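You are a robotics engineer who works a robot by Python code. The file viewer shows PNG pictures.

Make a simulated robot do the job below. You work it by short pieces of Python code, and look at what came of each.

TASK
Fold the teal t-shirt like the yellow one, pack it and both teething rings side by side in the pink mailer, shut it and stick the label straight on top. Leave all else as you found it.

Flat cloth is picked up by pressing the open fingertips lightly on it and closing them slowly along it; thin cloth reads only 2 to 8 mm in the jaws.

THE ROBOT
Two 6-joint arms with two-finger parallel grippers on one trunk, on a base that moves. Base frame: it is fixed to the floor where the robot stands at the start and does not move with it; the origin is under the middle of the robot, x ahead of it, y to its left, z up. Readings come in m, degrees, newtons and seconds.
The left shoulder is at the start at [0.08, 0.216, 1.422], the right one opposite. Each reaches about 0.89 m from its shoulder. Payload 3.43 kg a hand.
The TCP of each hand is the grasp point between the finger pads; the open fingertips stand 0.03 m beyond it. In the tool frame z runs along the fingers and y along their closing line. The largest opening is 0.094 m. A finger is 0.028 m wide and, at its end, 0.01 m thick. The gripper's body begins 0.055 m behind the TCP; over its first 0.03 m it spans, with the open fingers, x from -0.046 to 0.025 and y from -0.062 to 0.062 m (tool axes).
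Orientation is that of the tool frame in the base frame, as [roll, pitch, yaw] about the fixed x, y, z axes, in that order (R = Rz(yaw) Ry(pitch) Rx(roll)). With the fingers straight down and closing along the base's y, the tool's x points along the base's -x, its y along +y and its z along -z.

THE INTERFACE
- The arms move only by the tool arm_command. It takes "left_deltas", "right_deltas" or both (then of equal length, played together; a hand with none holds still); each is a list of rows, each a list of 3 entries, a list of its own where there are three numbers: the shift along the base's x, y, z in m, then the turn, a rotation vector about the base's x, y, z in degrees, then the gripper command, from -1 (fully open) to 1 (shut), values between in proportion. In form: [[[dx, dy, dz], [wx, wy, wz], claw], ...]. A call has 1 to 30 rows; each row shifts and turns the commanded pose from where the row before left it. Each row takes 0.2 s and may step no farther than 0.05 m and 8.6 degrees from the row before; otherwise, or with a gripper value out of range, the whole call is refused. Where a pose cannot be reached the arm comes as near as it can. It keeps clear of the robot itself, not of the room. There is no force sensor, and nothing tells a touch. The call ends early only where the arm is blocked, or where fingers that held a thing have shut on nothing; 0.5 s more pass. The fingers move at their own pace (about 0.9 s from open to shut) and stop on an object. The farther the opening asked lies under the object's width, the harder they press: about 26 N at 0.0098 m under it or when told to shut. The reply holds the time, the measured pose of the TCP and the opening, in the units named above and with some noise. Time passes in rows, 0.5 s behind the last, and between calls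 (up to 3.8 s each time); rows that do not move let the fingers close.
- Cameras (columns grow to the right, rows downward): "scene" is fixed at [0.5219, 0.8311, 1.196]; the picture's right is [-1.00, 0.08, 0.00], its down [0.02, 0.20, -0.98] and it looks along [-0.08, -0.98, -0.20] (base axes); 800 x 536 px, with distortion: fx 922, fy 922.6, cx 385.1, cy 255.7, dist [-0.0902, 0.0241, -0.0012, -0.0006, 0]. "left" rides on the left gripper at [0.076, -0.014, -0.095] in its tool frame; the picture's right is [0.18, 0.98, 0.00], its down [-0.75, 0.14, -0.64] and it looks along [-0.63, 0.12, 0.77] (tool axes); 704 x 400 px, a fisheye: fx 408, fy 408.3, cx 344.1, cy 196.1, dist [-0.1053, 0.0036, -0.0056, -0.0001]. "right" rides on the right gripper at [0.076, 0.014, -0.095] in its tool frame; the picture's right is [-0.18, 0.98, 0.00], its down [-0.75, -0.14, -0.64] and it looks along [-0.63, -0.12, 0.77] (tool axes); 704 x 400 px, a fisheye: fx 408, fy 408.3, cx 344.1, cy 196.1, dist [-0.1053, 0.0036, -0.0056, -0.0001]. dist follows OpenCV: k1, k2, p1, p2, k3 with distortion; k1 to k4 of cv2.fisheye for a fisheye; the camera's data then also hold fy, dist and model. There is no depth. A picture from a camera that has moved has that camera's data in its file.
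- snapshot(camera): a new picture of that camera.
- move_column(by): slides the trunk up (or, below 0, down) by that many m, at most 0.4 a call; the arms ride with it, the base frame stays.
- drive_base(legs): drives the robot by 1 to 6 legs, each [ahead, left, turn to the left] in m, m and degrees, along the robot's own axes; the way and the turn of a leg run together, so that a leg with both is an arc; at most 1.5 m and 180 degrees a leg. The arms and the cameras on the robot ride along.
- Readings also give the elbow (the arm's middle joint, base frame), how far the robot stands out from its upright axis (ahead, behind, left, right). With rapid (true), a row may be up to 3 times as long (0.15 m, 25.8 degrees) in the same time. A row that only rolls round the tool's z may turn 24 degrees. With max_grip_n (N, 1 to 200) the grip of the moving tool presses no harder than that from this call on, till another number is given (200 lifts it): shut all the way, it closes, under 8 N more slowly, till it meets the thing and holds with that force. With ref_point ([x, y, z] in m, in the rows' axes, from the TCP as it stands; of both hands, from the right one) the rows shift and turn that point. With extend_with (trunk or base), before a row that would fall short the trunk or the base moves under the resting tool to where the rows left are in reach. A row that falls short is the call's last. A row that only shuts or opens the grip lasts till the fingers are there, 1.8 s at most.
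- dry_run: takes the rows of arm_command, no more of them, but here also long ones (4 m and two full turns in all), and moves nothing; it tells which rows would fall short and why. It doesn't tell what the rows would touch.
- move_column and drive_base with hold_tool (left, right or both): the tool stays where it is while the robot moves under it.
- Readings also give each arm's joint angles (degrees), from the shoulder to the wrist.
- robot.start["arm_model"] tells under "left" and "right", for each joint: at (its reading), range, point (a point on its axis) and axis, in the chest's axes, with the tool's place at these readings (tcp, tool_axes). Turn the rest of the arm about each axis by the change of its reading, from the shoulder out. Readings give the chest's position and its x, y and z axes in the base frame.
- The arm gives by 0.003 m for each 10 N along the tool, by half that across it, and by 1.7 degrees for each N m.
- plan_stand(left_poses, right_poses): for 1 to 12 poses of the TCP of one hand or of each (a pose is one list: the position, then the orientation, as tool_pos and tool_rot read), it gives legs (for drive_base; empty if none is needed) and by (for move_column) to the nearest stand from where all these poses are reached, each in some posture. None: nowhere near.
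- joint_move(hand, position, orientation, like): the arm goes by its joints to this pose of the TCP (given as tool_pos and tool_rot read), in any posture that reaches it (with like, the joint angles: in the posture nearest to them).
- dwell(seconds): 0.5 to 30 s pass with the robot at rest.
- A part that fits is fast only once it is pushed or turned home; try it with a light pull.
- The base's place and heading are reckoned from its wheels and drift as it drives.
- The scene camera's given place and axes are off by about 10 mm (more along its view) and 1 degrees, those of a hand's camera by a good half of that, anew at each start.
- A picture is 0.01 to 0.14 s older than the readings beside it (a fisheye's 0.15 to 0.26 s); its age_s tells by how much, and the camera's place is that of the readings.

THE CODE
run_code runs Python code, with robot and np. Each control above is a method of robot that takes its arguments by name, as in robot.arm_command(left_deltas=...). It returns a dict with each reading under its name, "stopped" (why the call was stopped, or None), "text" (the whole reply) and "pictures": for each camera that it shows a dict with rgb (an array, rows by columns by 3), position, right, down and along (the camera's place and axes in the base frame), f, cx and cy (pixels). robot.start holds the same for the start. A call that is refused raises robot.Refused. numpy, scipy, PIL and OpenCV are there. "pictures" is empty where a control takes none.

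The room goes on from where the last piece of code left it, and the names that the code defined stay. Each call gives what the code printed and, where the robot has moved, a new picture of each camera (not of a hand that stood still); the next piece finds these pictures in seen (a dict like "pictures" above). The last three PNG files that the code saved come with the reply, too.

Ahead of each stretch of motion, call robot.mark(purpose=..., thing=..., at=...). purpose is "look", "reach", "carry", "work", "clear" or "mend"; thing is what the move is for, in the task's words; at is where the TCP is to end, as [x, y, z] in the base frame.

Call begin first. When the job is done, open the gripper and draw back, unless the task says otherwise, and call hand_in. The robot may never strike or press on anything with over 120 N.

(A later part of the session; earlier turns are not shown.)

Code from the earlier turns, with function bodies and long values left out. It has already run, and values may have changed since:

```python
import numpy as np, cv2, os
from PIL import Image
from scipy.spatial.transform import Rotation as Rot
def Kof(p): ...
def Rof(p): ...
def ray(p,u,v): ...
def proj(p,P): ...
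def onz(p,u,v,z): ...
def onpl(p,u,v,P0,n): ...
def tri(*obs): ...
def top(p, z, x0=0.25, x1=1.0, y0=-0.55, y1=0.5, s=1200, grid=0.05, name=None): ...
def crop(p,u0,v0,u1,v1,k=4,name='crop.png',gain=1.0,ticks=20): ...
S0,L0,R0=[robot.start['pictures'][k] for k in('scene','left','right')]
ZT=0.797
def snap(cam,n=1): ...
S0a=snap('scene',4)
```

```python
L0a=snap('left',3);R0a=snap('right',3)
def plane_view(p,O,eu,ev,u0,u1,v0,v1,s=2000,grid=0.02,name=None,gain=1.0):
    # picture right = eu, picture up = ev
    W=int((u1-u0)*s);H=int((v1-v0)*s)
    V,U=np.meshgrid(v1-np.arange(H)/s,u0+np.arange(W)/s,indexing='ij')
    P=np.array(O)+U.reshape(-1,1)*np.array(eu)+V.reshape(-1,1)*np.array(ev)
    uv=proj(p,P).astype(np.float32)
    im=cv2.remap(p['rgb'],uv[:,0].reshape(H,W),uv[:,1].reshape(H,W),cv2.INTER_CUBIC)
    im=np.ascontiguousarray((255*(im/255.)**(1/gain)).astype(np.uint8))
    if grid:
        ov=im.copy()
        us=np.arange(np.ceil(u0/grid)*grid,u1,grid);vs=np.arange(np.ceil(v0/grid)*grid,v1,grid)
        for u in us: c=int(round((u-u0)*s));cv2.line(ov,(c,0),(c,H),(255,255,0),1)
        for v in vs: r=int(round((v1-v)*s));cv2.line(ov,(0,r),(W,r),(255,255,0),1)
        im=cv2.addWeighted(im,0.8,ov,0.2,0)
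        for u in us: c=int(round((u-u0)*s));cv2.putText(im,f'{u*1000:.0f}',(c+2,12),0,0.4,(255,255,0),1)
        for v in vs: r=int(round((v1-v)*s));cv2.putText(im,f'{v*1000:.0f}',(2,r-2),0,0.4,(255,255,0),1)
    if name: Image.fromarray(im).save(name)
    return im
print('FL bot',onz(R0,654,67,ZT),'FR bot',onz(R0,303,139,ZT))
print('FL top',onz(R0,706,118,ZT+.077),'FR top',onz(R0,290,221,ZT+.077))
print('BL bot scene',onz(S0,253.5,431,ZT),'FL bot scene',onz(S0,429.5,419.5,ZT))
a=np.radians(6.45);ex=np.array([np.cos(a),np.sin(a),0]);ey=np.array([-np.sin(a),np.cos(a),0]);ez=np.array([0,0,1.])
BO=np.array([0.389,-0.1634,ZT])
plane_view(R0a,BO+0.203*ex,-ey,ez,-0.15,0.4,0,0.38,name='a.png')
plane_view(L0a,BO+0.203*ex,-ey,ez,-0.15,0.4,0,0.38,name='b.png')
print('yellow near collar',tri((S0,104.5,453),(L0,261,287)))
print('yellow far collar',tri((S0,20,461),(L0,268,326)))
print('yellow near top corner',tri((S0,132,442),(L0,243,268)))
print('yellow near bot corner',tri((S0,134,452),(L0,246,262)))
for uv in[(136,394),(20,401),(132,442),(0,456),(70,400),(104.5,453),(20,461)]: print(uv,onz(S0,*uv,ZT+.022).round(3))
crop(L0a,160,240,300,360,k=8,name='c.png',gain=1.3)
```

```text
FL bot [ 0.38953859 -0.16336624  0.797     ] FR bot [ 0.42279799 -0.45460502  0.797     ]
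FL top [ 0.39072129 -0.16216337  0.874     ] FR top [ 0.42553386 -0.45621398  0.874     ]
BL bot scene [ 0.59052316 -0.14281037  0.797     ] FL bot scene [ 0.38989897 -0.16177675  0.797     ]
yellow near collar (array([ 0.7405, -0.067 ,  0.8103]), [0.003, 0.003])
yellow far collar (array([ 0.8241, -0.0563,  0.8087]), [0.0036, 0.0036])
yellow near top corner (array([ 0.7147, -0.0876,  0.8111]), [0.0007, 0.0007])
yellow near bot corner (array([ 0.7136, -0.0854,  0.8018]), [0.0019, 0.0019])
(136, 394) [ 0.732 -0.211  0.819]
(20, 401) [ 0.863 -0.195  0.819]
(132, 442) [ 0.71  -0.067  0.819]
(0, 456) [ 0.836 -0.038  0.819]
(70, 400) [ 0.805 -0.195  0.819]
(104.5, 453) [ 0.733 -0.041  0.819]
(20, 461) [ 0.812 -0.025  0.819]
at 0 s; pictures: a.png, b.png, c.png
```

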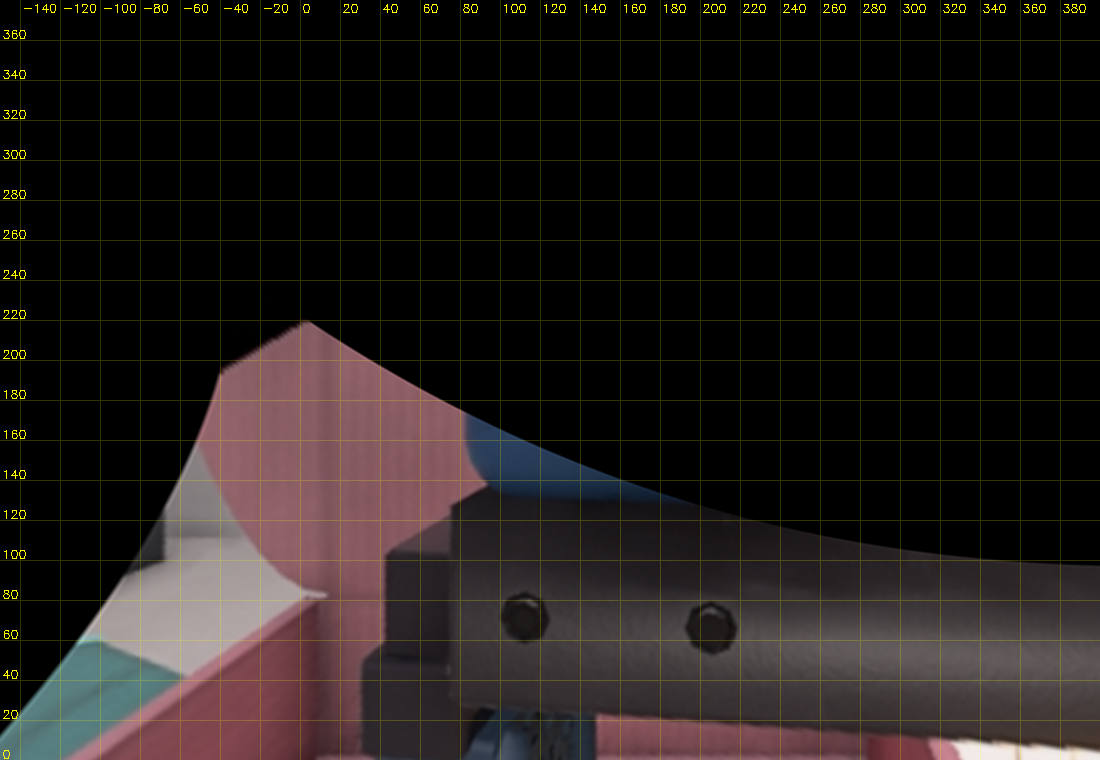

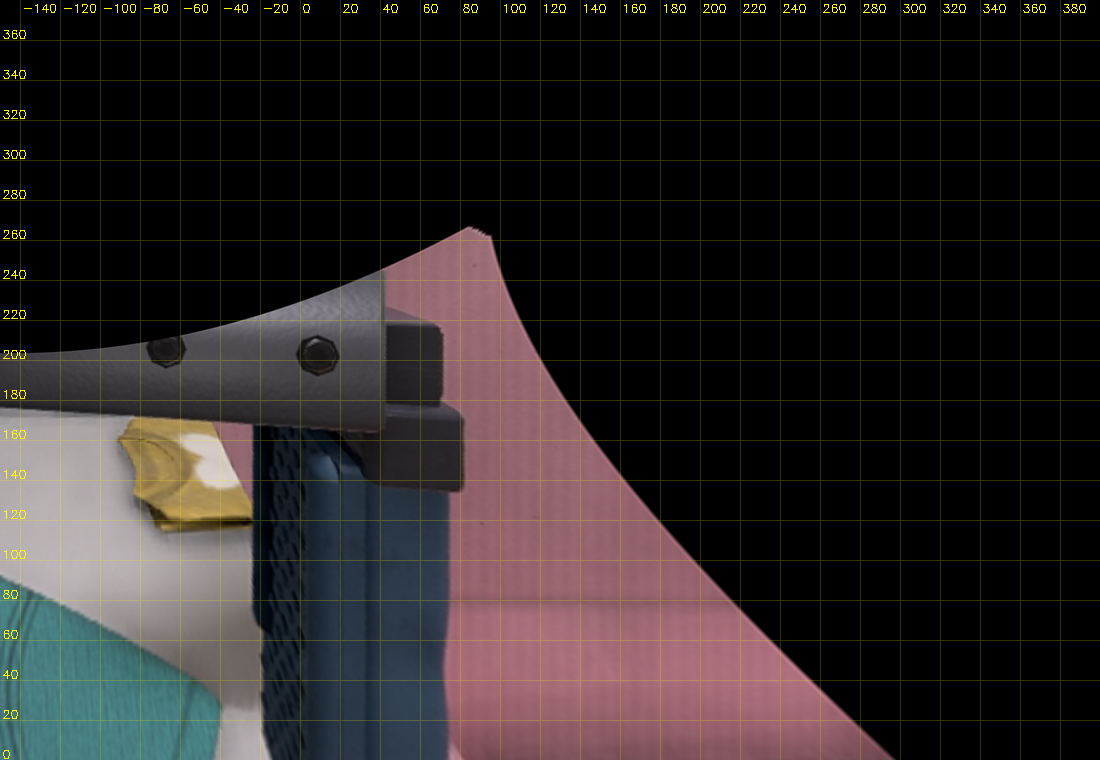

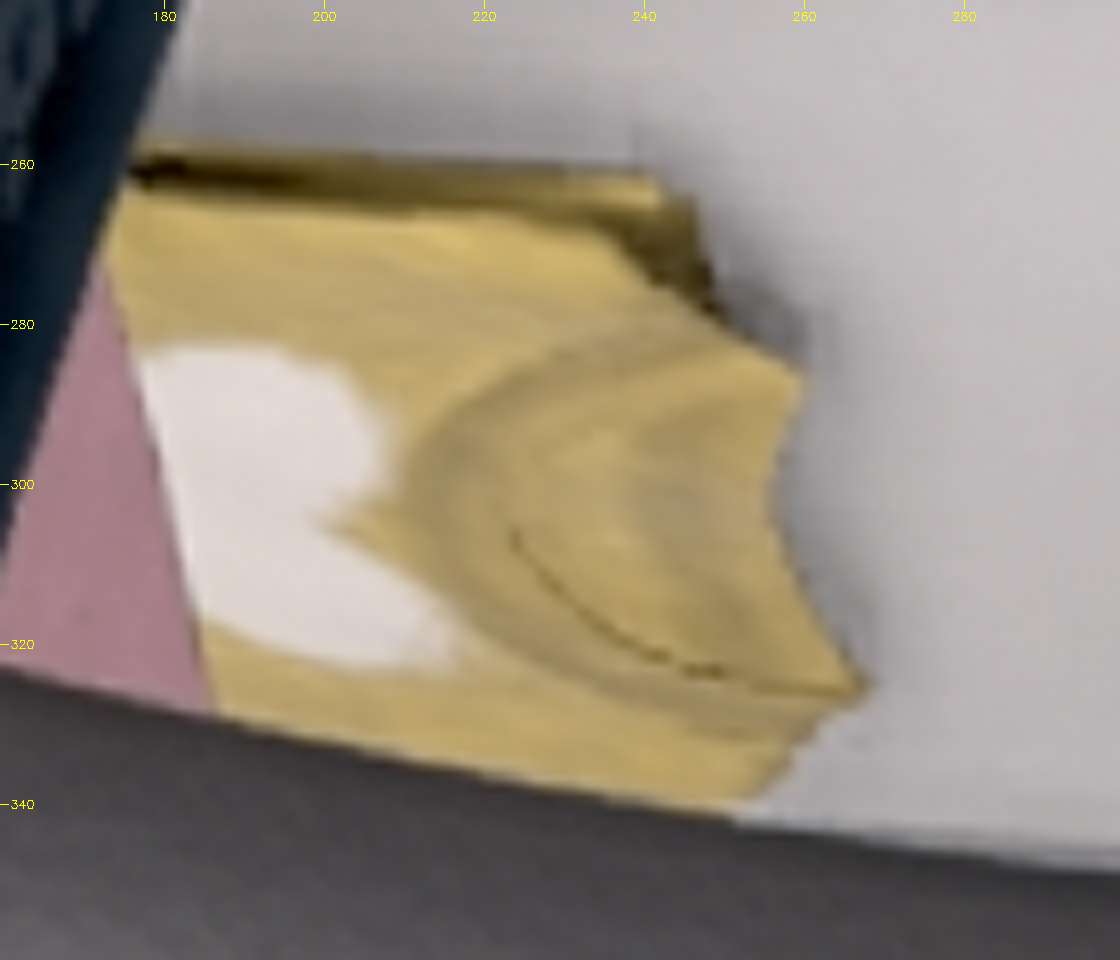

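```python
from scipy.optimize import least_squares
from scipy.spatial.transform import Slerp
AM=robot.start['arm_model']
def rv(v): return Rot.from_rotvec(np.array(v,float),degrees=True).as_matrix()
def eul(r): return Rot.from_euler('xyz',r,degrees=True).as_matrix()
def toeul(R): return Rot.from_matrix(R).as_euler('xyz',degrees=True)
def unit(v): v=np.array(v,float); return v/np.linalg.norm(v)
def rodr(a,t):
    K=np.array([[0,-a[2],a[1]],[a[2],0,-a[0]],[-a[1],a[0],0]]);return np.eye(3)+np.sin(t)*K+(1-np.cos(t))*K@K
def fk(h,q):
    m=AM[h];R=np.eye(3);t=np.zeros(3);pts=[]
    for i in range(7):
        p=np.array(m['point'][i]);pts.append(R@p+t)
        if i==2: continue
        Ri=rodr(unit(m['axis'][i]),np.radians(q[i]-m['at'][i]))
        t=R@(p-Ri@p)+t;R=R@Ri
    return R@np.array(m['tcp'])+t,R@np.array(m['tool_axes']).T,pts
IDX=[0,1,3,4,5,6]
def ik(h,P,R,chest,q0):
    # chest = (x,y,z,heading deg)
    Rc=rv([0,0,chest[3]]);Pc=Rc.T@(np.array(P)-np.array(chest[:3]));Rt=Rc.T@R
    def res(x):
        q=np.zeros(7);q[IDX]=x;p,r,_=fk(h,q)
        return np.r_[(p-Pc),0.2*(r-Rt).ravel()*0.7]
    s=least_squares(res,np.array(q0,float)[IDX],method='lm',x_scale=50,max_nfev=400)
    q=np.zeros(7);q[IDX]=s.x
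    rg=np.array(AM[h]['range']);mar=np.minimum(q-rg[:,0],rg[:,1]-q)[IDX].min()
    return q,np.linalg.norm(s.fun),mar
def boxpts(x0,x1,y0,y1,z0,z1,d=0.008):
    g=[np.linspace(a,b,max(2,int(np.ceil((b-a)/d))+1)) for a,b in((x0,x1),(y0,y1),(z0,z1))]
    G=np.stack(np.meshgrid(*g,indexing='ij'),-1).reshape(-1,3)
    on=np.isclose(G,[x0,y0,z0]).any(1)|np.isclose(G,[x1,y1,z1]).any(1)
    return G[on]
def hand_model(h,w):
    sy=-1 if h=='left' else 1
    fing=np.vstack([boxpts(-.014,.014,w/2,w/2+.01,0.0,.03),boxpts(-.014,.014,-w/2-.01,-w/2,0.0,.03),
      boxpts(-.015,.015,w/2,w/2+.015,-.055,0),boxpts(-.015,.015,-w/2-.015,-w/2,-.055,0)])
    body=np.vstack([boxpts(-.025,.025,-.058,.058,-.11,-.055),boxpts(-.046,-.025,-.025,.025,-.108,-.064),
      boxpts(.03,.095,sy*.014-.02,sy*.014+.02,-.13,-.09)])
    return fing,body
def arm_spheres(h,q,chest):
    Rc=rv([0,0,chest[3]]);c=np.array(chest[:3]);p,R,pts=fk(h,q);pts=[Rc@x+c for x in pts];p=Rc@p+c;R=Rc@R
    S=[]
    for t in np.linspace(0,1,12): S.append(np.r_[pts[1]*(1-t)+pts[3]*t,0.052])
    for t in np.linspace(0,1,6): S.append(np.r_[pts[3]*(1-t)+pts[4]*t,0.047])
    for t in np.linspace(0,1,12): S.append(np.r_[pts[4]*(1-t)+pts[5]*t,0.044-0.005*t])
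    for z in np.linspace(-.205,-.125,6): S.append(np.r_[p+R[:,2]*z,0.037])
    return np.array(S)
def sdbox(P,O,Rb,lo,hi):
    L=(P-O)@Rb;c=(np.array(lo)+hi)/2;hh=(np.array(hi)-lo)/2;d=np.abs(L-c)-hh
    return np.linalg.norm(np.maximum(d,0),axis=1)+np.minimum(d.max(1),0)
RB=np.stack([ex,ey,ez],1)
ENV={'table':(BO,RB,[-.053,-.328,-.03],[.56,.52,0]),
 'wallL':(BO,RB,[0,-.009,0],[.203,0,.077]),'wallR':(BO,RB,[0,-.293,0],[.203,-.284,.077]),
 'wallF':(BO,RB,[0,-.293,0],[.003,0,.077]),'lid':(BO,RB,[.2,-.293,0],[.204,0,.345]),
 'wingL0':(BO,RB,[.2,0,.088],[.204,.02,.27]),'wingL1':(BO,RB,[.2,0,.105],[.204,.04,.265]),'wingL2':(BO,RB,[.2,0,.135],[.204,.062,.255]),
 'wingR0':(BO,RB,[.2,-.313,.088],[.204,-.293,.27]),'wingR1':(BO,RB,[.2,-.333,.105],[.204,-.293,.265]),'wingR2':(BO,RB,[.2,-.355,.135],[.204,-.293,.255]),
 'printer':(np.array([0,0,ZT]),np.eye(3),[.66,.17,0],[.87,.33,.12]),
 'backwall':(BO,RB,[.56,-2,-1],[.7,2,2])}
def clear(h,P,R,w,q,chest,skip=()):
    f,b=hand_model(h,w);f=f@R.T+P;b=b@R.T+P;S=arm_spheres(h,q,chest);out={}
    for k,e in ENV.items():
        if k in skip: continue
        d=min(sdbox(b,*e).min(),(sdbox(S[:,:3],*e)-S[:,3]).min())
        if k!='table': d=min(d,sdbox(f,*e).min())
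        out[k]=d
    allS=np.vstack([S,np.c_[f[::3],np.zeros(len(f[::3]))],np.c_[b[::3],np.zeros(len(b[::3]))]])
    return out,allS
from scipy.spatial.distance import cdist
def mutual(A,B): return (cdist(A[:,:3],B[:,:3])-A[:,3:4]-B[:,3][None]).min()
DOWN=eul([180,0,180])
# shirt frame
a2=np.radians(6.3);es=np.array([np.cos(a2),np.sin(a2),0]);et=np.array([-np.sin(a2),np.cos(a2),0])
SO=np.array([0.322,0.0935,ZT])
def sh(s,t,z=0): return SO+s*es+t*et+z*ez
def tosh(P): d=np.array(P)-SO; return np.array([d@es,d@et,d@ez]).round(4)
def Rsh(pitch=0,roll=0,yaw=0):
    # pitch>0: fingers point ahead (+s); roll>0: fingers point to the left (+t)
    return rv([0,0,6.3])@rv([roll,0,0])@rv([0,0,yaw])@rv([0,-pitch,0])@DOWN
for n,uv in dict(tipR=(227,177),cuffR=(277,100.5),pitR=(327,120),neckR=(409,261),edgeR=(335,2),pitL=(614.5,155),cuffL=(642,148.5),tipL=(639.5,205),edgeL=(657,2)).items():
    print(n,tosh(onz(L0,*uv,ZT+.002)))
print('hemR scene',tosh(onz(S0,494,459,ZT+.002)),'pitR scene',tosh(onz(S0,297,473,ZT+.002)),'tipR',tosh(onz(S0,240,444.5,ZT+.002)),'hem',tosh(onz(S0,549,535,ZT+.002)))
Q0={'left':robot.start['left_joint angles'],'right':robot.start['right_joint angles']}
def test(cfg,chest,skip=()):
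    SS=[]
    for h,(tip,R,w) in cfg.items():
        P=tip-0.03*R[:,2];q,e,m=ik(h,P,R,chest,Q0[h]);c,S=clear(h,P,R,w,q,chest,skip);k=min(c,key=c.get);SS.append(S)
        print(' ',h,q.round(0),'err %.4f mar %.0f'%(e,m),k,round(c[k],3),end='')
    print('  mutual',round(mutual(*SS),3) if len(SS)==2 else '')
for cz in(1.4213,1.36):
    ch=(0,0,cz,0);print(cz)
    for pl,pr in((25,0),(25,15)):
        test({'left':(sh(.255,-.1875),Rsh(pl),.04),'right':(sh(.02,-.125),Rsh(pr),.035)},ch)
        test({'left':(sh(.255,-.07,.09),Rsh(pl,-20),.004),'right':(sh(.02,-.07,.04),Rsh(pr,-10),.004)},ch)
        test({'left':(sh(.255,.04,.01),Rsh(pl,-35),.004),'right':(sh(.02,-.02,.01),Rsh(pr,-20),.004)},ch)
```

```text
tipR [ 0.2626 -0.2298  0.002 ]
cuffR [ 0.1861 -0.1835  0.002 ]
pitR [ 0.2012 -0.1445  0.002 ]
neckR [ 0.3597 -0.0511  0.002 ]
edgeR [ 0.1054 -0.1449  0.002 ]
pitL [0.2016 0.1444 0.002 ]
cuffL [0.1867 0.1861 0.002 ]
tipL [0.2636 0.2346 0.002 ]
edgeL [0.0227 0.1437 0.002 ]
hemR scene [ 0.001  -0.1368  0.002 ] pitR scene [ 0.2042 -0.1422  0.002 ] tipR [ 0.2575 -0.2242  0.002 ] hem [0.0022 0.0258 0.002 ]
1.4213
  left [-35.  29.   0.  46. -19. -58.  49.] err 0.0000 mar 44 wingL2 -0.001  right [-34.  -4.   0.  96.   0. -92.  28.] err 0.0000 mar 23 wallL 0.08  mutual -0.036
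  left [-14.   9.   0.  91.   9. -70.  24.] err 0.0000 mar 45 wingL2 0.104  right [ -47.    5.    0.   93.   -8. -104.   39.] err 0.0000 mar 11 table 0.114  mutual -0.003
  left [  8.   6.   0.  76.  38. -59.  -8.] err 0.0000 mar 56 table 0.031  right [ -55.   16.    0.   71.  -13. -102.   48.] err 0.0000 mar 13 table 0.07  mutual 0.019
  left [-35.  29.   0.  46. -19. -58.  49.] err 0.0000 mar 44 wingL2 -0.001  right [-40. -12.   0. 102.  -8. -78.  35.] err 0.0000 mar 37 table 0.076  mutual 0.007
  left [-14.   9.   0.  91.   9. -70.  24.] err 0.0000 mar 45 wingL2 0.104  right [-53.  -2.   0.  99. -18. -94.  44.] err 0.0000 mar 21 table 0.105  mutual 0.019
  left [  8.   6.   0.  76.  38. -59.  -8.] err 0.0000 mar 56 table 0.031  right [-62.   9.   0.  78. -24. -95.  52.] err 0.0000 mar 20 table 0.062  mutual 0.012
1.36
  left [-35.  26.   0.  63. -17. -71.  44.] err 0.0000 mar 44 wingL2 -0.001  right [ -34.   -3.    0.  106.    0. -103.   28.] err 0.0000 mar 12 wallL 0.08  mutual -0.036
  left [-14.  10.   0. 101.   8. -80.  26.] err 0.0000 mar 35 wingL2 0.104  right [ -47.    6.    0.  102.   -8. -115.   37.] err 0.0000 mar 0 table 0.114  mutual 0.001
  left [  8.   4.   0.  89.  35. -69.   0.] err 0.0000 mar 46 table 0.031  right [ -55.   15.    0.   83.  -14. -113.   45.] err 0.0000 mar 2 table 0.07  mutual 0.029
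  left [-35.  26.   0.  63. -17. -71.  44.] err 0.0000 mar 44 wingL2 -0.001  right [-40. -12.   0. 113.  -8. -89.  33.] err 0.0000 mar 26 table 0.076  mutual -0.001
  left [-14.  10.   0. 101.   8. -80.  26.] err 0.0000 mar 35 wingL2 0.104  right [ -53.   -1.    0.  109.  -18. -104.   40.] err 0.0000 mar 11 table 0.105  mutual 0.023
  left [  8.   4.   0.  89.  35. -69.   0.] err 0.0000 mar 46 table 0.031  right [ -62.    9.    0.   90.  -25. -105.   47.] err 0.0000 mar 10 table 0.062  mutual 0.024
at 0 s; pictures: none, as the robot has not moved
```

```python
ch=(0,0,1.4213,0)
def one(h,tip,R,w,ch=ch):
    P=tip-0.03*R[:,2];q,e,m=ik(h,P,R,ch,Q0[h]);c,S=clear(h,P,R,w,q,ch);k=min(c,key=c.get);return q,e,m,k,c[k],S
for (s,t) in((.255,-.1875),(.245,-.18),(.26,-.17),(.235,-.185)):
  for pl in(10,20,25,30,35):
    for yw in (0,25):
      q,e,m,k,c,S=one('left',sh(s,t),Rsh(pl,0,yw),.04)
      o=[]
      for pr in(10,20,30,40):
          r=one('right',sh(.02,-.125),Rsh(pr),.035);o.append(round(mutual(S,r[5]),3))
      print(s,t,pl,yw,'err %.3f'%e,k,round(c,3),o)
```

```text
0.255 -0.1875 10 0 err 0.000 wingL2 -0.021 [np.float64(0.039), np.float64(0.072), np.float64(0.11), np.float64(0.149)]
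0.255 -0.1875 10 25 err 0.005 wingL2 -0.024 [np.float64(0.055), np.float64(0.088), np.float64(0.127), np.float64(0.167)]
0.255 -0.1875 20 0 err 0.000 wingL0 -0.002 [np.float64(0.005), np.float64(0.032), np.float64(0.066), np.float64(0.103)]
0.255 -0.1875 20 25 err 0.000 wingL2 -0.006 [np.float64(0.026), np.float64(0.058), np.float64(0.097), np.float64(0.137)]
0.255 -0.1875 25 0 err 0.000 wingL2 -0.001 [np.float64(-0.008), np.float64(0.02), np.float64(0.051), np.float64(0.087)]
0.255 -0.1875 25 25 err 0.000 wallL -0.004 [np.float64(0.009), np.float64(0.041), np.float64(0.079), np.float64(0.119)]
0.255 -0.1875 30 0 err 0.000 wingL0 0.005 [np.float64(-0.019), np.float64(0.011), np.float64(0.039), np.float64(0.073)]
0.255 -0.1875 30 25 err 0.000 wallL -0.004 [np.float64(0.0), np.float64(0.032), np.float64(0.069), np.float64(0.11)]
0.255 -0.1875 35 0 err 0.000 wingL1 0.01 [np.float64(-0.028), np.float64(0.0), np.float64(0.03), np.float64(0.062)]
0.255 -0.1875 35 25 err 0.001 wallL -0.004 [np.float64(-0.005), np.float64(0.027), np.float64(0.065), np.float64(0.105)]
0.245 -0.18 10 0 err 0.000 wingL2 -0.008 [np.float64(0.025), np.float64(0.056), np.float64(0.092), np.float64(0.131)]
0.245 -0.18 10 25 err 0.000 wingL2 -0.017 [np.float64(0.036), np.float64(0.069), np.float64(0.107), np.float64(0.147)]
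0.245 -0.18 20 0 err 0.000 wingL2 -0.001 [np.float64(-0.0), np.float64(0.027), np.float64(0.058), np.float64(0.093)]
0.245 -0.18 20 25 err 0.000 wingL2 -0.002 [np.float64(0.002), np.float64(0.033), np.float64(0.07), np.float64(0.109)]
0.245 -0.18 25 0 err 0.000 wingL2 0.005 [np.float64(-0.011), np.float64(0.018), np.float64(0.046), np.float64(0.079)]
0.245 -0.18 25 25 err 0.000 wallL -0.003 [np.float64(-0.011), np.float64(0.019), np.float64(0.056), np.float64(0.095)]
0.245 -0.18 30 0 err 0.000 wingL0 0.015 [np.float64(-0.021), np.float64(0.008), np.float64(0.036), np.float64(0.067)]
0.245 -0.18 30 25 err 0.000 wallL -0.004 [np.float64(-0.023), np.float64(0.008), np.float64(0.044), np.float64(0.084)]
0.245 -0.18 35 0 err 0.000 wingL1 0.02 [np.float64(-0.029), np.float64(-0.001), np.float64(0.028), np.float64(0.057)]
0.245 -0.18 35 25 err 0.000 wallL -0.004 [np.float64(-0.034), np.float64(-0.001), np.float64(0.035), np.float64(0.075)]
0.26 -0.17 10 0 err 0.000 wingL2 -0.006 [np.float64(0.039), np.float64(0.071), np.float64(0.108), np.float64(0.146)]
0.26 -0.17 10 25 err 0.001 wingL2 -0.018 [np.float64(0.061), np.float64(0.094), np.float64(0.133), np.float64(0.169)]
0.26 -0.17 20 0 err 0.000 wingL1 -0.001 [np.float64(0.012), np.float64(0.037), np.float64(0.07), np.float64(0.105)]
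0.26 -0.17 20 25 err 0.000 wingL2 -0.01 [np.float64(0.015), np.float64(0.047), np.float64(0.085), np.float64(0.124)]
0.26 -0.17 25 0 err 0.000 wingL1 0.002 [np.float64(0.001), np.float64(0.027), np.float64(0.056), np.float64(0.09)]
0.26 -0.17 25 25 err 0.000 wingL1 -0.001 [np.float64(0.002), np.float64(0.032), np.float64(0.069), np.float64(0.109)]
0.26 -0.17 30 0 err 0.000 wingL2 0.006 [np.float64(-0.009), np.float64(0.019), np.float64(0.046), np.float64(0.078)]
0.26 -0.17 30 25 err 0.000 wallL -0.003 [np.float64(-0.01), np.float64(0.02), np.float64(0.057), np.float64(0.096)]
0.26 -0.17 35 0 err 0.000 wingL2 0.015 [np.float64(-0.016), np.float64(0.01), np.float64(0.038), np.float64(0.067)]
0.26 -0.17 35 25 err 0.000 wallL -0.004 [np.float64(-0.021), np.float64(0.011), np.float64(0.048), np.float64(0.087)]
0.235 -0.185 10 0 err 0.000 wingL2 -0.003 [np.float64(0.017), np.float64(0.047), np.float64(0.083), np.float64(0.121)]
0.235 -0.185 10 25 err 0.000 wingL2 -0.009 [np.float64(0.024), np.float64(0.056), np.float64(0.094), np.float64(0.133)]
0.235 -0.185 20 0 err 0.000 wingL2 0.004 [np.float64(-0.007), np.float64(0.02), np.float64(0.051), np.float64(0.086)]
0.235 -0.185 20 25 err 0.000 wingL1 -0.002 [np.float64(-0.006), np.float64(0.024), np.float64(0.061), np.float64(0.1)]
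0.235 -0.185 25 0 err 0.000 wingL1 0.012 [np.float64(-0.019), np.float64(0.011), np.float64(0.039), np.float64(0.072)]
0.235 -0.185 25 25 err 0.000 wallL -0.004 [np.float64(-0.018), np.float64(0.011), np.float64(0.047), np.float64(0.087)]
0.235 -0.185 30 0 err 0.000 wingL1 0.016 [np.float64(-0.028), np.float64(0.001), np.float64(0.03), np.float64(0.061)]
0.235 -0.185 30 25 err 0.000 wallL -0.004 [np.float64(-0.031), np.float64(0.0), np.float64(0.036), np.float64(0.075)]
0.235 -0.185 35 0 err 0.000 wallL 0.019 [np.float64(-0.036), np.float64(-0.009), np.float64(0.021), np.float64(0.051)]
0.235 -0.185 35 25 err 0.000 wallL -0.004 [np.float64(-0.042), np.float64(-0.009), np.float64(0.027), np.float64(0.066)]
at 0 s; pictures: none, as the robot has not moved
```

```python
from scipy.interpolate import PchipInterpolator, CubicHermiteSpline
CMD={'left':[np.array([.46,-.03,.98]),DOWN.copy(),.094],'right':[np.array([.36,-.415,.935]),DOWN.copy(),.094]}
LAST=robot.start
def chest_now():
    c=LAST['chest position'];ax=LAST['chest axes'];return (c[0],c[1],c[2],np.degrees(np.arctan2(ax[0][1],ax[0][0])))
def tip_of(h): P,R,w=CMD[h];return P+0.03*R[:,2]
def path(h,keys,start=None,ease=(True,True)):
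    # keys: (row index, fingertip centre, R, width); None keeps the value. Returns TCP poses, one a row
    P,R,w=start if start is not None else CMD[h]
    T=[0];X=[P+0.03*R[:,2]];Rs=[R];W=[w]
    for n,t,r,ww in keys:
        T.append(n);X.append(X[-1] if t is None else np.array(t,float));Rs.append(Rs[-1] if r is None else r);W.append(W[-1] if ww is None else ww)
    Rm=Rot.from_matrix(np.array(Rs)).mean().as_matrix()
    V=np.array([Rot.from_matrix(r@Rm.T).as_rotvec() for r in Rs]);Y=np.c_[np.array(X),V]
    D=PchipInterpolator(T,Y).derivative()(T)
    if ease[0]: D[0]*=0.3
    if ease[1]: D[-1]*=0.3
    sp=CubicHermiteSpline(T,Y,D);out=[]
    for i in range(1,T[-1]+1):
        y=sp(i);r=Rot.from_rotvec(y[3:]).as_matrix()@Rm
        out.append((y[:3]-0.03*r[:,2],r,float(np.interp(i,T,W))))
    return out
def rows_of(h,poses,start=None):
    P,R,w=start if start is not None else CMD[h];rows=[]
    for p,r,ww in poses:
        rows.append([[float(x) for x in p-P],[float(x) for x in Rot.from_matrix(r@R.T).as_rotvec(degrees=True)],float(np.clip(1-2*ww/.094,-1,1))]);P,R=p,r
    return rows
def pad(L,R):
    if L and R:
        n=max(len(L),len(R));L=L+[L[-1]]*(n-len(L));R=R+[R[-1]]*(n-len(R))
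    return L,R
def check(L=None,R=None,skip=(),every=1,dry=True,ch=None,q0=None,verbose=False):
    L,R=pad(L,R);ch=ch or chest_now();n=len(L or R);q=q0 or {h:LAST[h+'_joint angles'] for h in CMD};q=dict(q)
    worst={};mm=(9,0)
    for h,ps in(('left',L),('right',R)):
        if ps:
            rw=rows_of(h,ps);print(h,'max step %.3f m %.1f deg'%(max(np.linalg.norm(r[0]) for r in rw),max(np.linalg.norm(r[1]) for r in rw)),len(rw),'rows')
    for i in list(range(0,n-1,every))+[n-1]:
        SS=[]
        for h,ps in(('left',L),('right',R)):
            P,Rm,w=ps[i] if ps else CMD[h]
            q[h],e,m=ik(h,P,Rm,ch,q[h]);c,S=clear(h,P,Rm,w,q[h],ch,skip);SS.append(S);k=min(c,key=c.get)
            o=worst.setdefault(h,dict(err=(0,0),mar=(999,0),clr=(9,'',0)))
            o['err']=max(o['err'],(round(float(e),4),i));o['mar']=min(o['mar'],(round(float(m)),i));o['clr']=min(o['clr'],(round(float(c[k]),3),k,i))
            if verbose and ps: print(i,h,q[h].round(0),round(e,4),k,round(c[k],3))
        mm=min(mm,(round(float(mutual(*SS)),3),i))
    print(worst,'mutual',mm,'end q',{h:v.round(0).tolist() for h,v in q.items()})
    if dry:
        kw={h+'_deltas':rows_of(h,ps)[:30] for h,ps in(('left',L),('right',R)) if ps}
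        r=robot.dry_run(**kw);print('DRY:',r['text'][:700])
def report():
    for h in CMD:
        P,R,w=CMD[h];p=np.array(LAST[h+'_tool_pos']);r=eul(LAST[h+'_tool_rot'])
        print(h,'tip',(p+.03*r[:,2]).round(4),'err mm',((p-P)*1000).round(1),'deg',Rot.from_matrix(r@R.T).as_rotvec(degrees=True).round(1),'w',LAST[h+'_gripper_width'],'q',LAST[h+'_joint angles'])
    print('t',LAST['time'],'chest',LAST['chest position'],'stopped',LAST['stopped'])
def sync(h):
    CMD[h][0]=np.array(LAST[h+'_tool_pos']);CMD[h][1]=eul(LAST[h+'_tool_rot'])
PICS=[]
def go(L=None,R=None,quiet=False,**kw):
    global LAST
    L,R=pad(L,R);n=len(L or R)
    for i in range(0,n,30):
        a={h+'_deltas':rows_of(h,ps[i:i+30]) for h,ps in(('left',L),('right',R)) if ps}
        LAST=robot.arm_command(**a,**kw);PICS.append(LAST.get('pictures'))
        for h,ps in(('left',L),('right',R)):
            if ps: CMD[h]=list(ps[i:i+30][-1])
        if LAST['stopped']:
            print('STOPPED',LAST['text']);report();return False
    if not quiet: report()
    return True
def mark(purpose,thing,poses): robot.mark(purpose=purpose,thing=thing,at=[round(float(x),4) for x in poses[-1][0]])
PL,PR=28,28
WL,WR=0.040,0.032
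tiL,tiR=-0.160,-0.1045     # inner finger faces
sL,sR=0.247,0.026
Lp=path('left',[(7,sh(.185,-.172,.085),Rsh(PL),.06),(13,sh(sL-.004,tiL-WL/2,.02),Rsh(PL),WL)])
Rp=path('right',[(4,[.355,-.30,.908],Rsh(9),.08),(9,[.35,-.105,.885],Rsh(PR-3),.05),(13,sh(sR,tiR-WR/2,.02),Rsh(PR),WR)])
check(Lp,Rp)
```

```text
left max step 0.018 m 5.6 deg 13 rows
right max step 0.044 m 3.8 deg 13 rows
{'left': {'err': (0.0, 12), 'mar': (4, 0), 'clr': (0.005, 'wingL2', 12)}, 'right': {'err': (0.0, 12), 'mar': (4, 0), 'clr': (0.033, 'wallF', 7)}} mutual (0.021, 12) end q {'left': [-36.0, 23.0, 0.0, 59.0, -21.0, -63.0, 49.0], 'right': [-46.0, -17.0, 0.0, 106.0, -19.0, -69.0, 44.0]}
DRY: every row is in reach
at 0 s; pictures: scene
```

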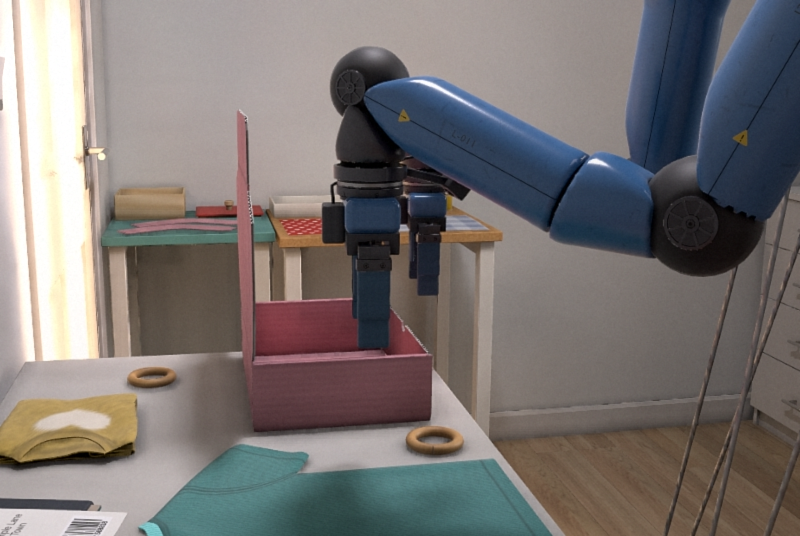

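```python
sL=0.245
Lp=path('left',[(7,sh(.18,-.172,.085),Rsh(PL),.06),(13,sh(sL-.009,tiL-WL/2,.02),Rsh(PL),WL)])
Rp=path('right',[(4,[.355,-.30,.908],Rsh(9),.08),(9,[.35,-.105,.885],Rsh(PR-3),.05),(13,sh(sR-.004,tiR-WR/2,.02),Rsh(PR),WR)])
check(Lp,Rp,dry=False)
mark('reach','teal t-shirt',Lp)
go(Lp,Rp)
```

```text
left max step 0.017 m 5.6 deg 13 rows
right max step 0.044 m 3.8 deg 13 rows
{'left': {'err': (0.0, 12), 'mar': (4, 0), 'clr': (0.01, 'wingL2', 12)}, 'right': {'err': (0.0, 12), 'mar': (4, 0), 'clr': (0.033, 'wallL', 7)}} mutual (0.021, 12) end q {'left': [-37.0, 22.0, 0.0, 61.0, -21.0, -63.0, 49.0], 'right': [-47.0, -17.0, 0.0, 107.0, -19.0, -69.0, 44.0]}
left tip [ 0.5768 -0.0602  0.8171] err mm [ 0.5 -0.7  0.1] deg [0.1 0.  0.1] w 0.0401 q [-36.7, 22.3, 0.0, 60.7, -21.0, -63.5, 49.3]
right tip [ 0.3575 -0.0239  0.8172] err mm [0.4 0.  0.2] deg [-0.1 -0.  -0.1] w 0.0323 q [-47.1, -17.1, 0.0, 106.7, -19.3, -68.8, 44.5]
t 3.1 chest [0.0003, -0.0001, 1.4214] stopped None
at 3 s; pictures: scene, right, left
```

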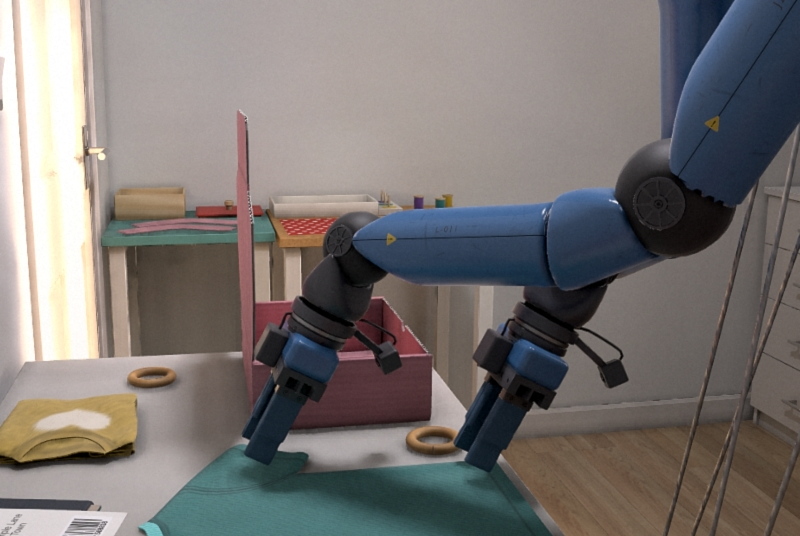

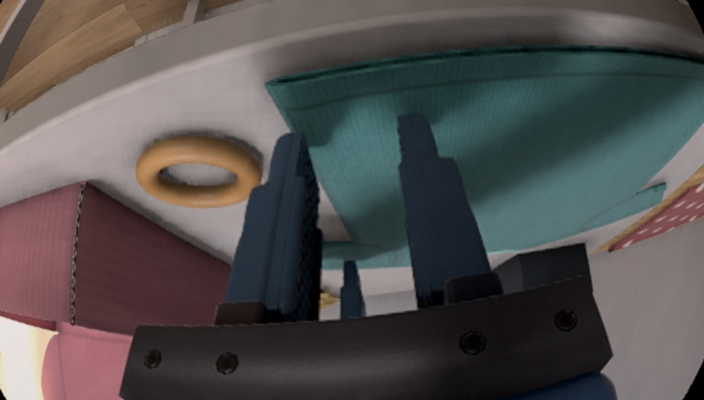

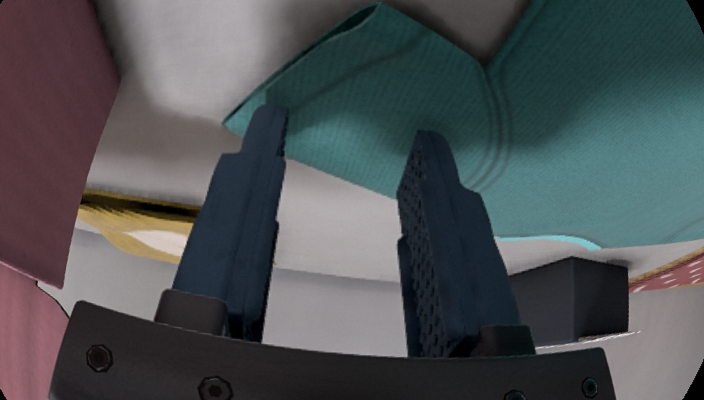

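```python
L1=snap('left',2);R1=snap('right',2);S1=snap('scene',2)
crop(L1,200,0,520,210,k=4,name='a.png',gain=1.5)
crop(R1,60,40,460,260,k=3,name='b.png',gain=1.5)
print('tipR',tri((L0a,227,177),(L1,222.5,124)))
print('cuffR',tri((L0a,277,100.5),(L1,380,2)))
print('pit',tri((L0a,327,120),(L1,486,67)))
print('FLbot',tri((R0a,654,67),(R1,84,181)))
print('hemR',tosh(onz(R1,265,82,ZT+.002)))
for h,p in(('left',L1),('right',R1)):
    P=np.array(LAST[h+'_tool_pos']);R=eul(LAST[h+'_tool_rot']);w=LAST[h+'_gripper_width']
    print(h,proj(p,[P+R@np.array([.014,y,.03]) for y in(-w/2-.01,-w/2,w/2,w/2+.01)]).round(1).tolist())
crop(L1,480,220,704,360,k=6,name='c.png',gain=1.5)
```

```text
tipR (array([ 0.6035, -0.1056,  0.8051]), [0.0008, 0.0008])
cuffR (array([ 0.5223, -0.067 ,  0.8052]), [0.0017, 0.0017])
pit (array([ 0.5314, -0.0279,  0.8075]), [0.0016, 0.0016])
FLbot (array([ 0.3878, -0.1683,  0.8026]), [0.0008, 0.0008])
hemR [ 0.0053 -0.1447  0.002 ]
left [[262.3, 92.6], [290.9, 96.3], [405.2, 115.2], [431.8, 120.6]]
right [[262.8, 116.1], [289.8, 110.7], [382.1, 95.2], [410.9, 91.2]]
at 3 s; pictures: a.png, b.png, c.png
```

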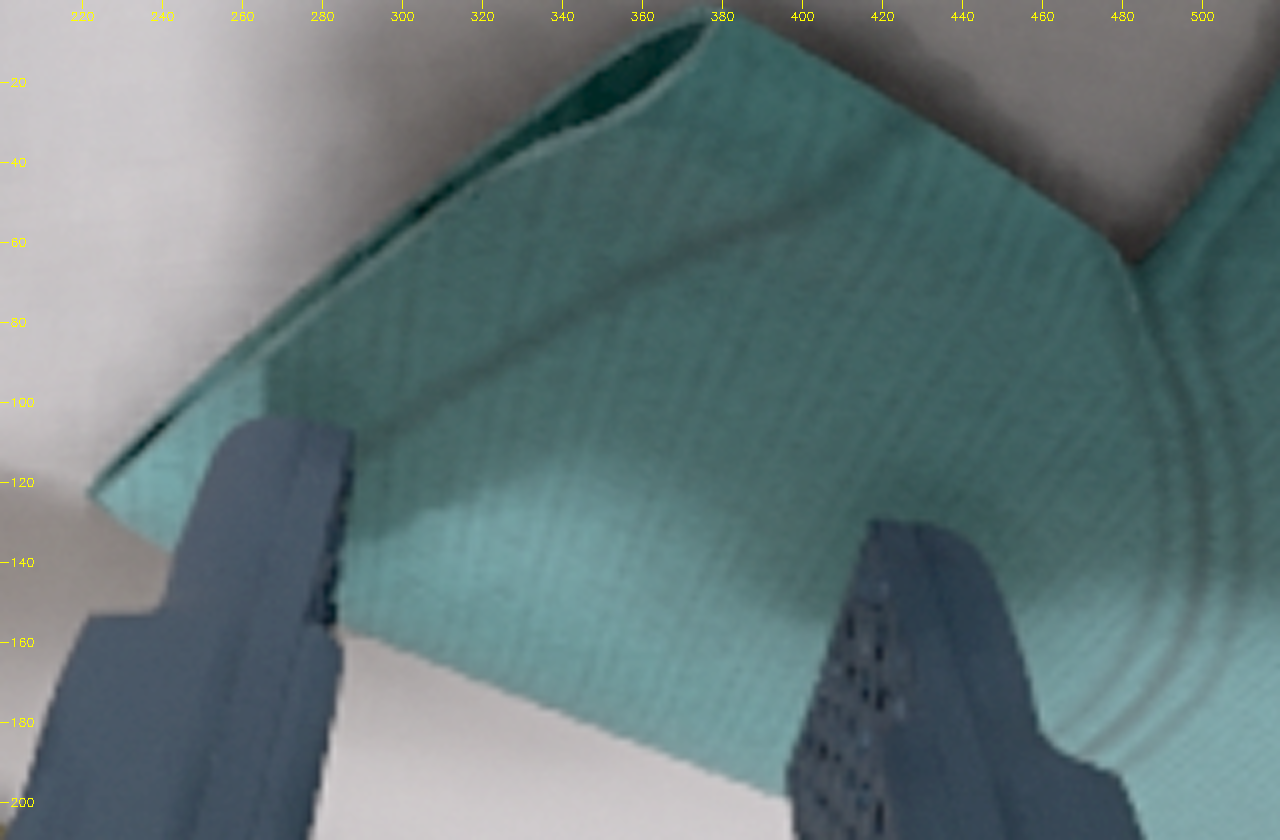

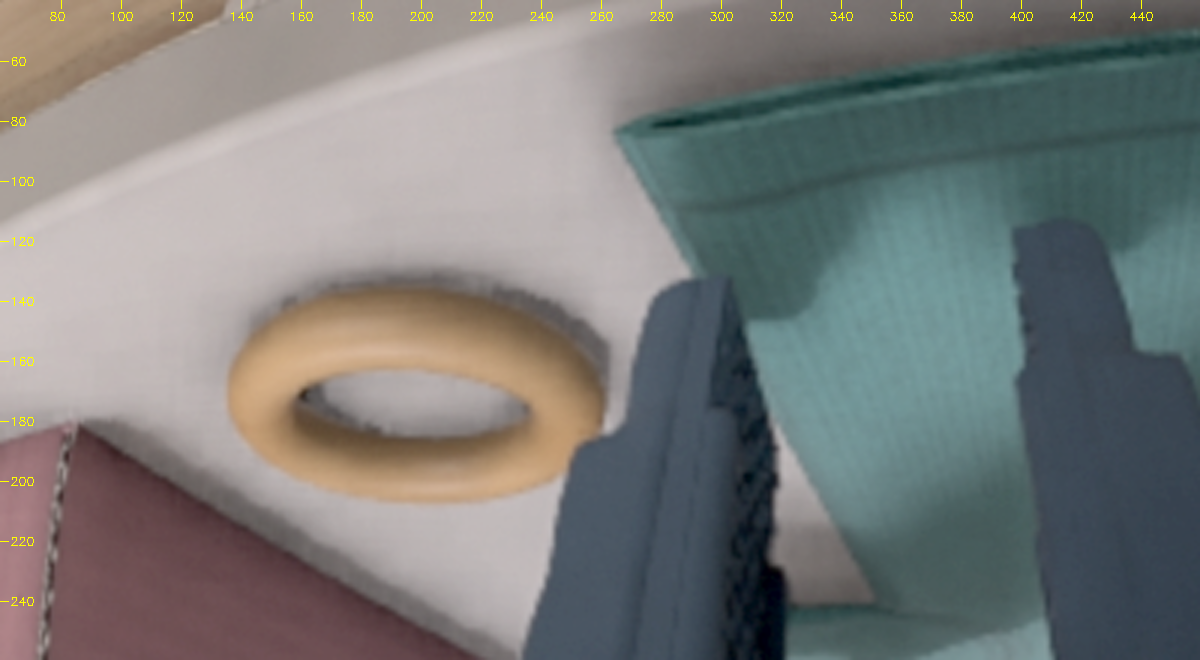

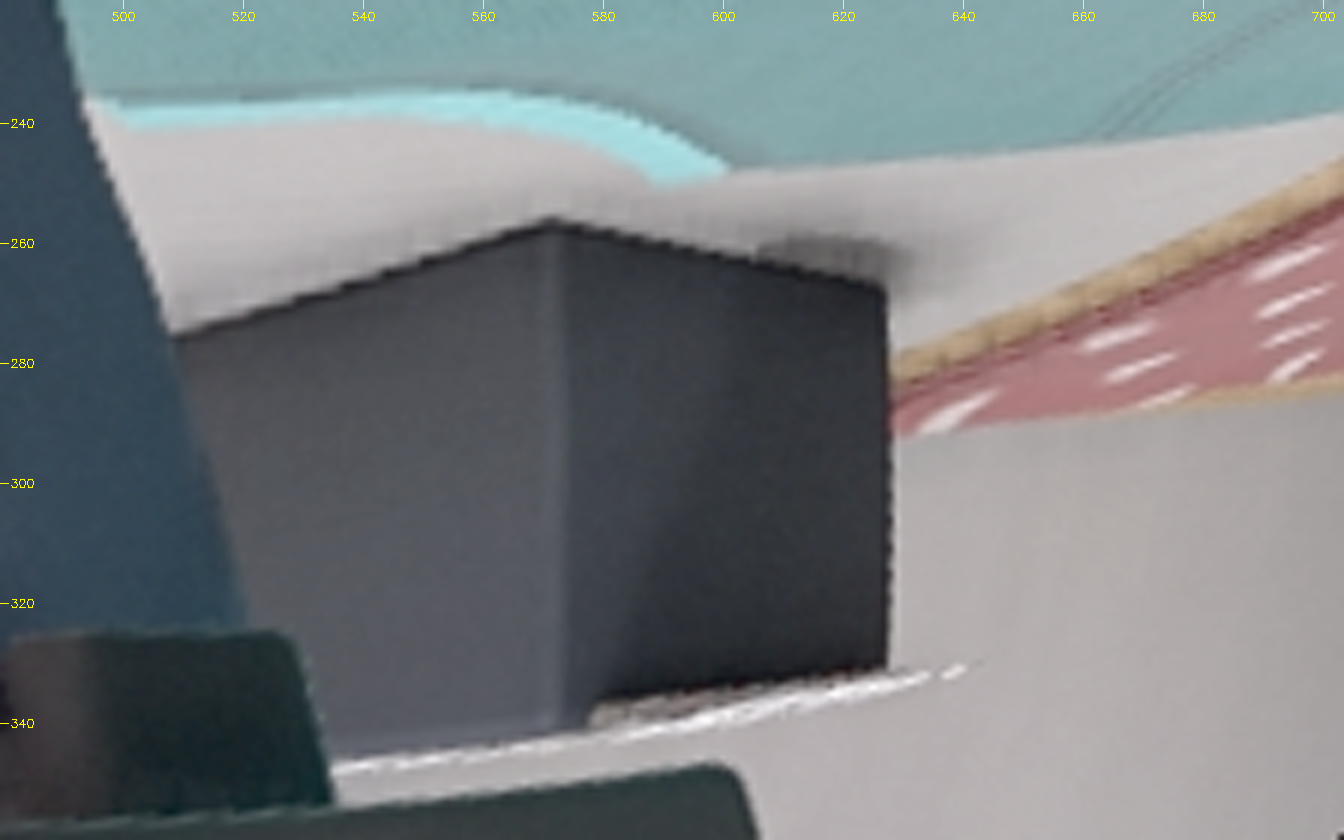

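```python
def montage(items,name,k=6,r=45,gain=1.8,cols=4,marks=None):
    ims=[]
    for j,(p,u,v) in enumerate(items):
        a=cv2.copyMakeBorder(p['rgb'],r,r,r,r,cv2.BORDER_CONSTANT)
        u=int(round(u));v=int(round(v));c=a[v:v+2*r,u:u+2*r].astype(float)
        c=(255*(c/255)**(1/gain)).astype(np.uint8);im=cv2.resize(c,None,fx=k,fy=k,interpolation=cv2.INTER_CUBIC)
        for x in range((u-r)//10*10+10,u+r,10):
            X=int((x-u+r+.5)*k);cv2.line(im,(X,0),(X,7),(255,255,0),1);cv2.putText(im,str(x),(X-12,18),0,0.35,(255,255,0),1)
        for y in range((v-r)//10*10+10,v+r,10):
            Y=int((y-v+r+.5)*k);cv2.line(im,(0,Y),(7,Y),(255,255,0),1);cv2.putText(im,str(y),(9,Y+4),0,0.35,(255,255,0),1)
        if marks and marks[j] is not None:
            for m in marks[j]: cv2.drawMarker(im,(int((m[0]-u+r+.5)*k),int((m[1]-v+r+.5)*k)),(255,0,0),cv2.MARKER_CROSS,9,1)
        ims.append(cv2.copyMakeBorder(im,0,2,0,2,cv2.BORDER_CONSTANT))
    while len(ims)%cols: ims.append(np.zeros_like(ims[0]))
    Image.fromarray(np.vstack([np.hstack(ims[i:i+cols]) for i in range(0,len(ims),cols)])).save(name)
montage([(L0a,200,135),(L0a,485,175),(L1,280,135),(L1,410,160),(R0a,230,175),(R0a,485,135),(R1,305,160),(R1,400,145)],'a.png',k=4,r=48,gain=2.0)
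montage([(S0a,372,330),(S0a,428,285),(S1,260,445),(S1,476,450)],'b.png',k=6,r=32,gain=1.8)
```

```text
at 3 s; pictures: a.png, b.png
```

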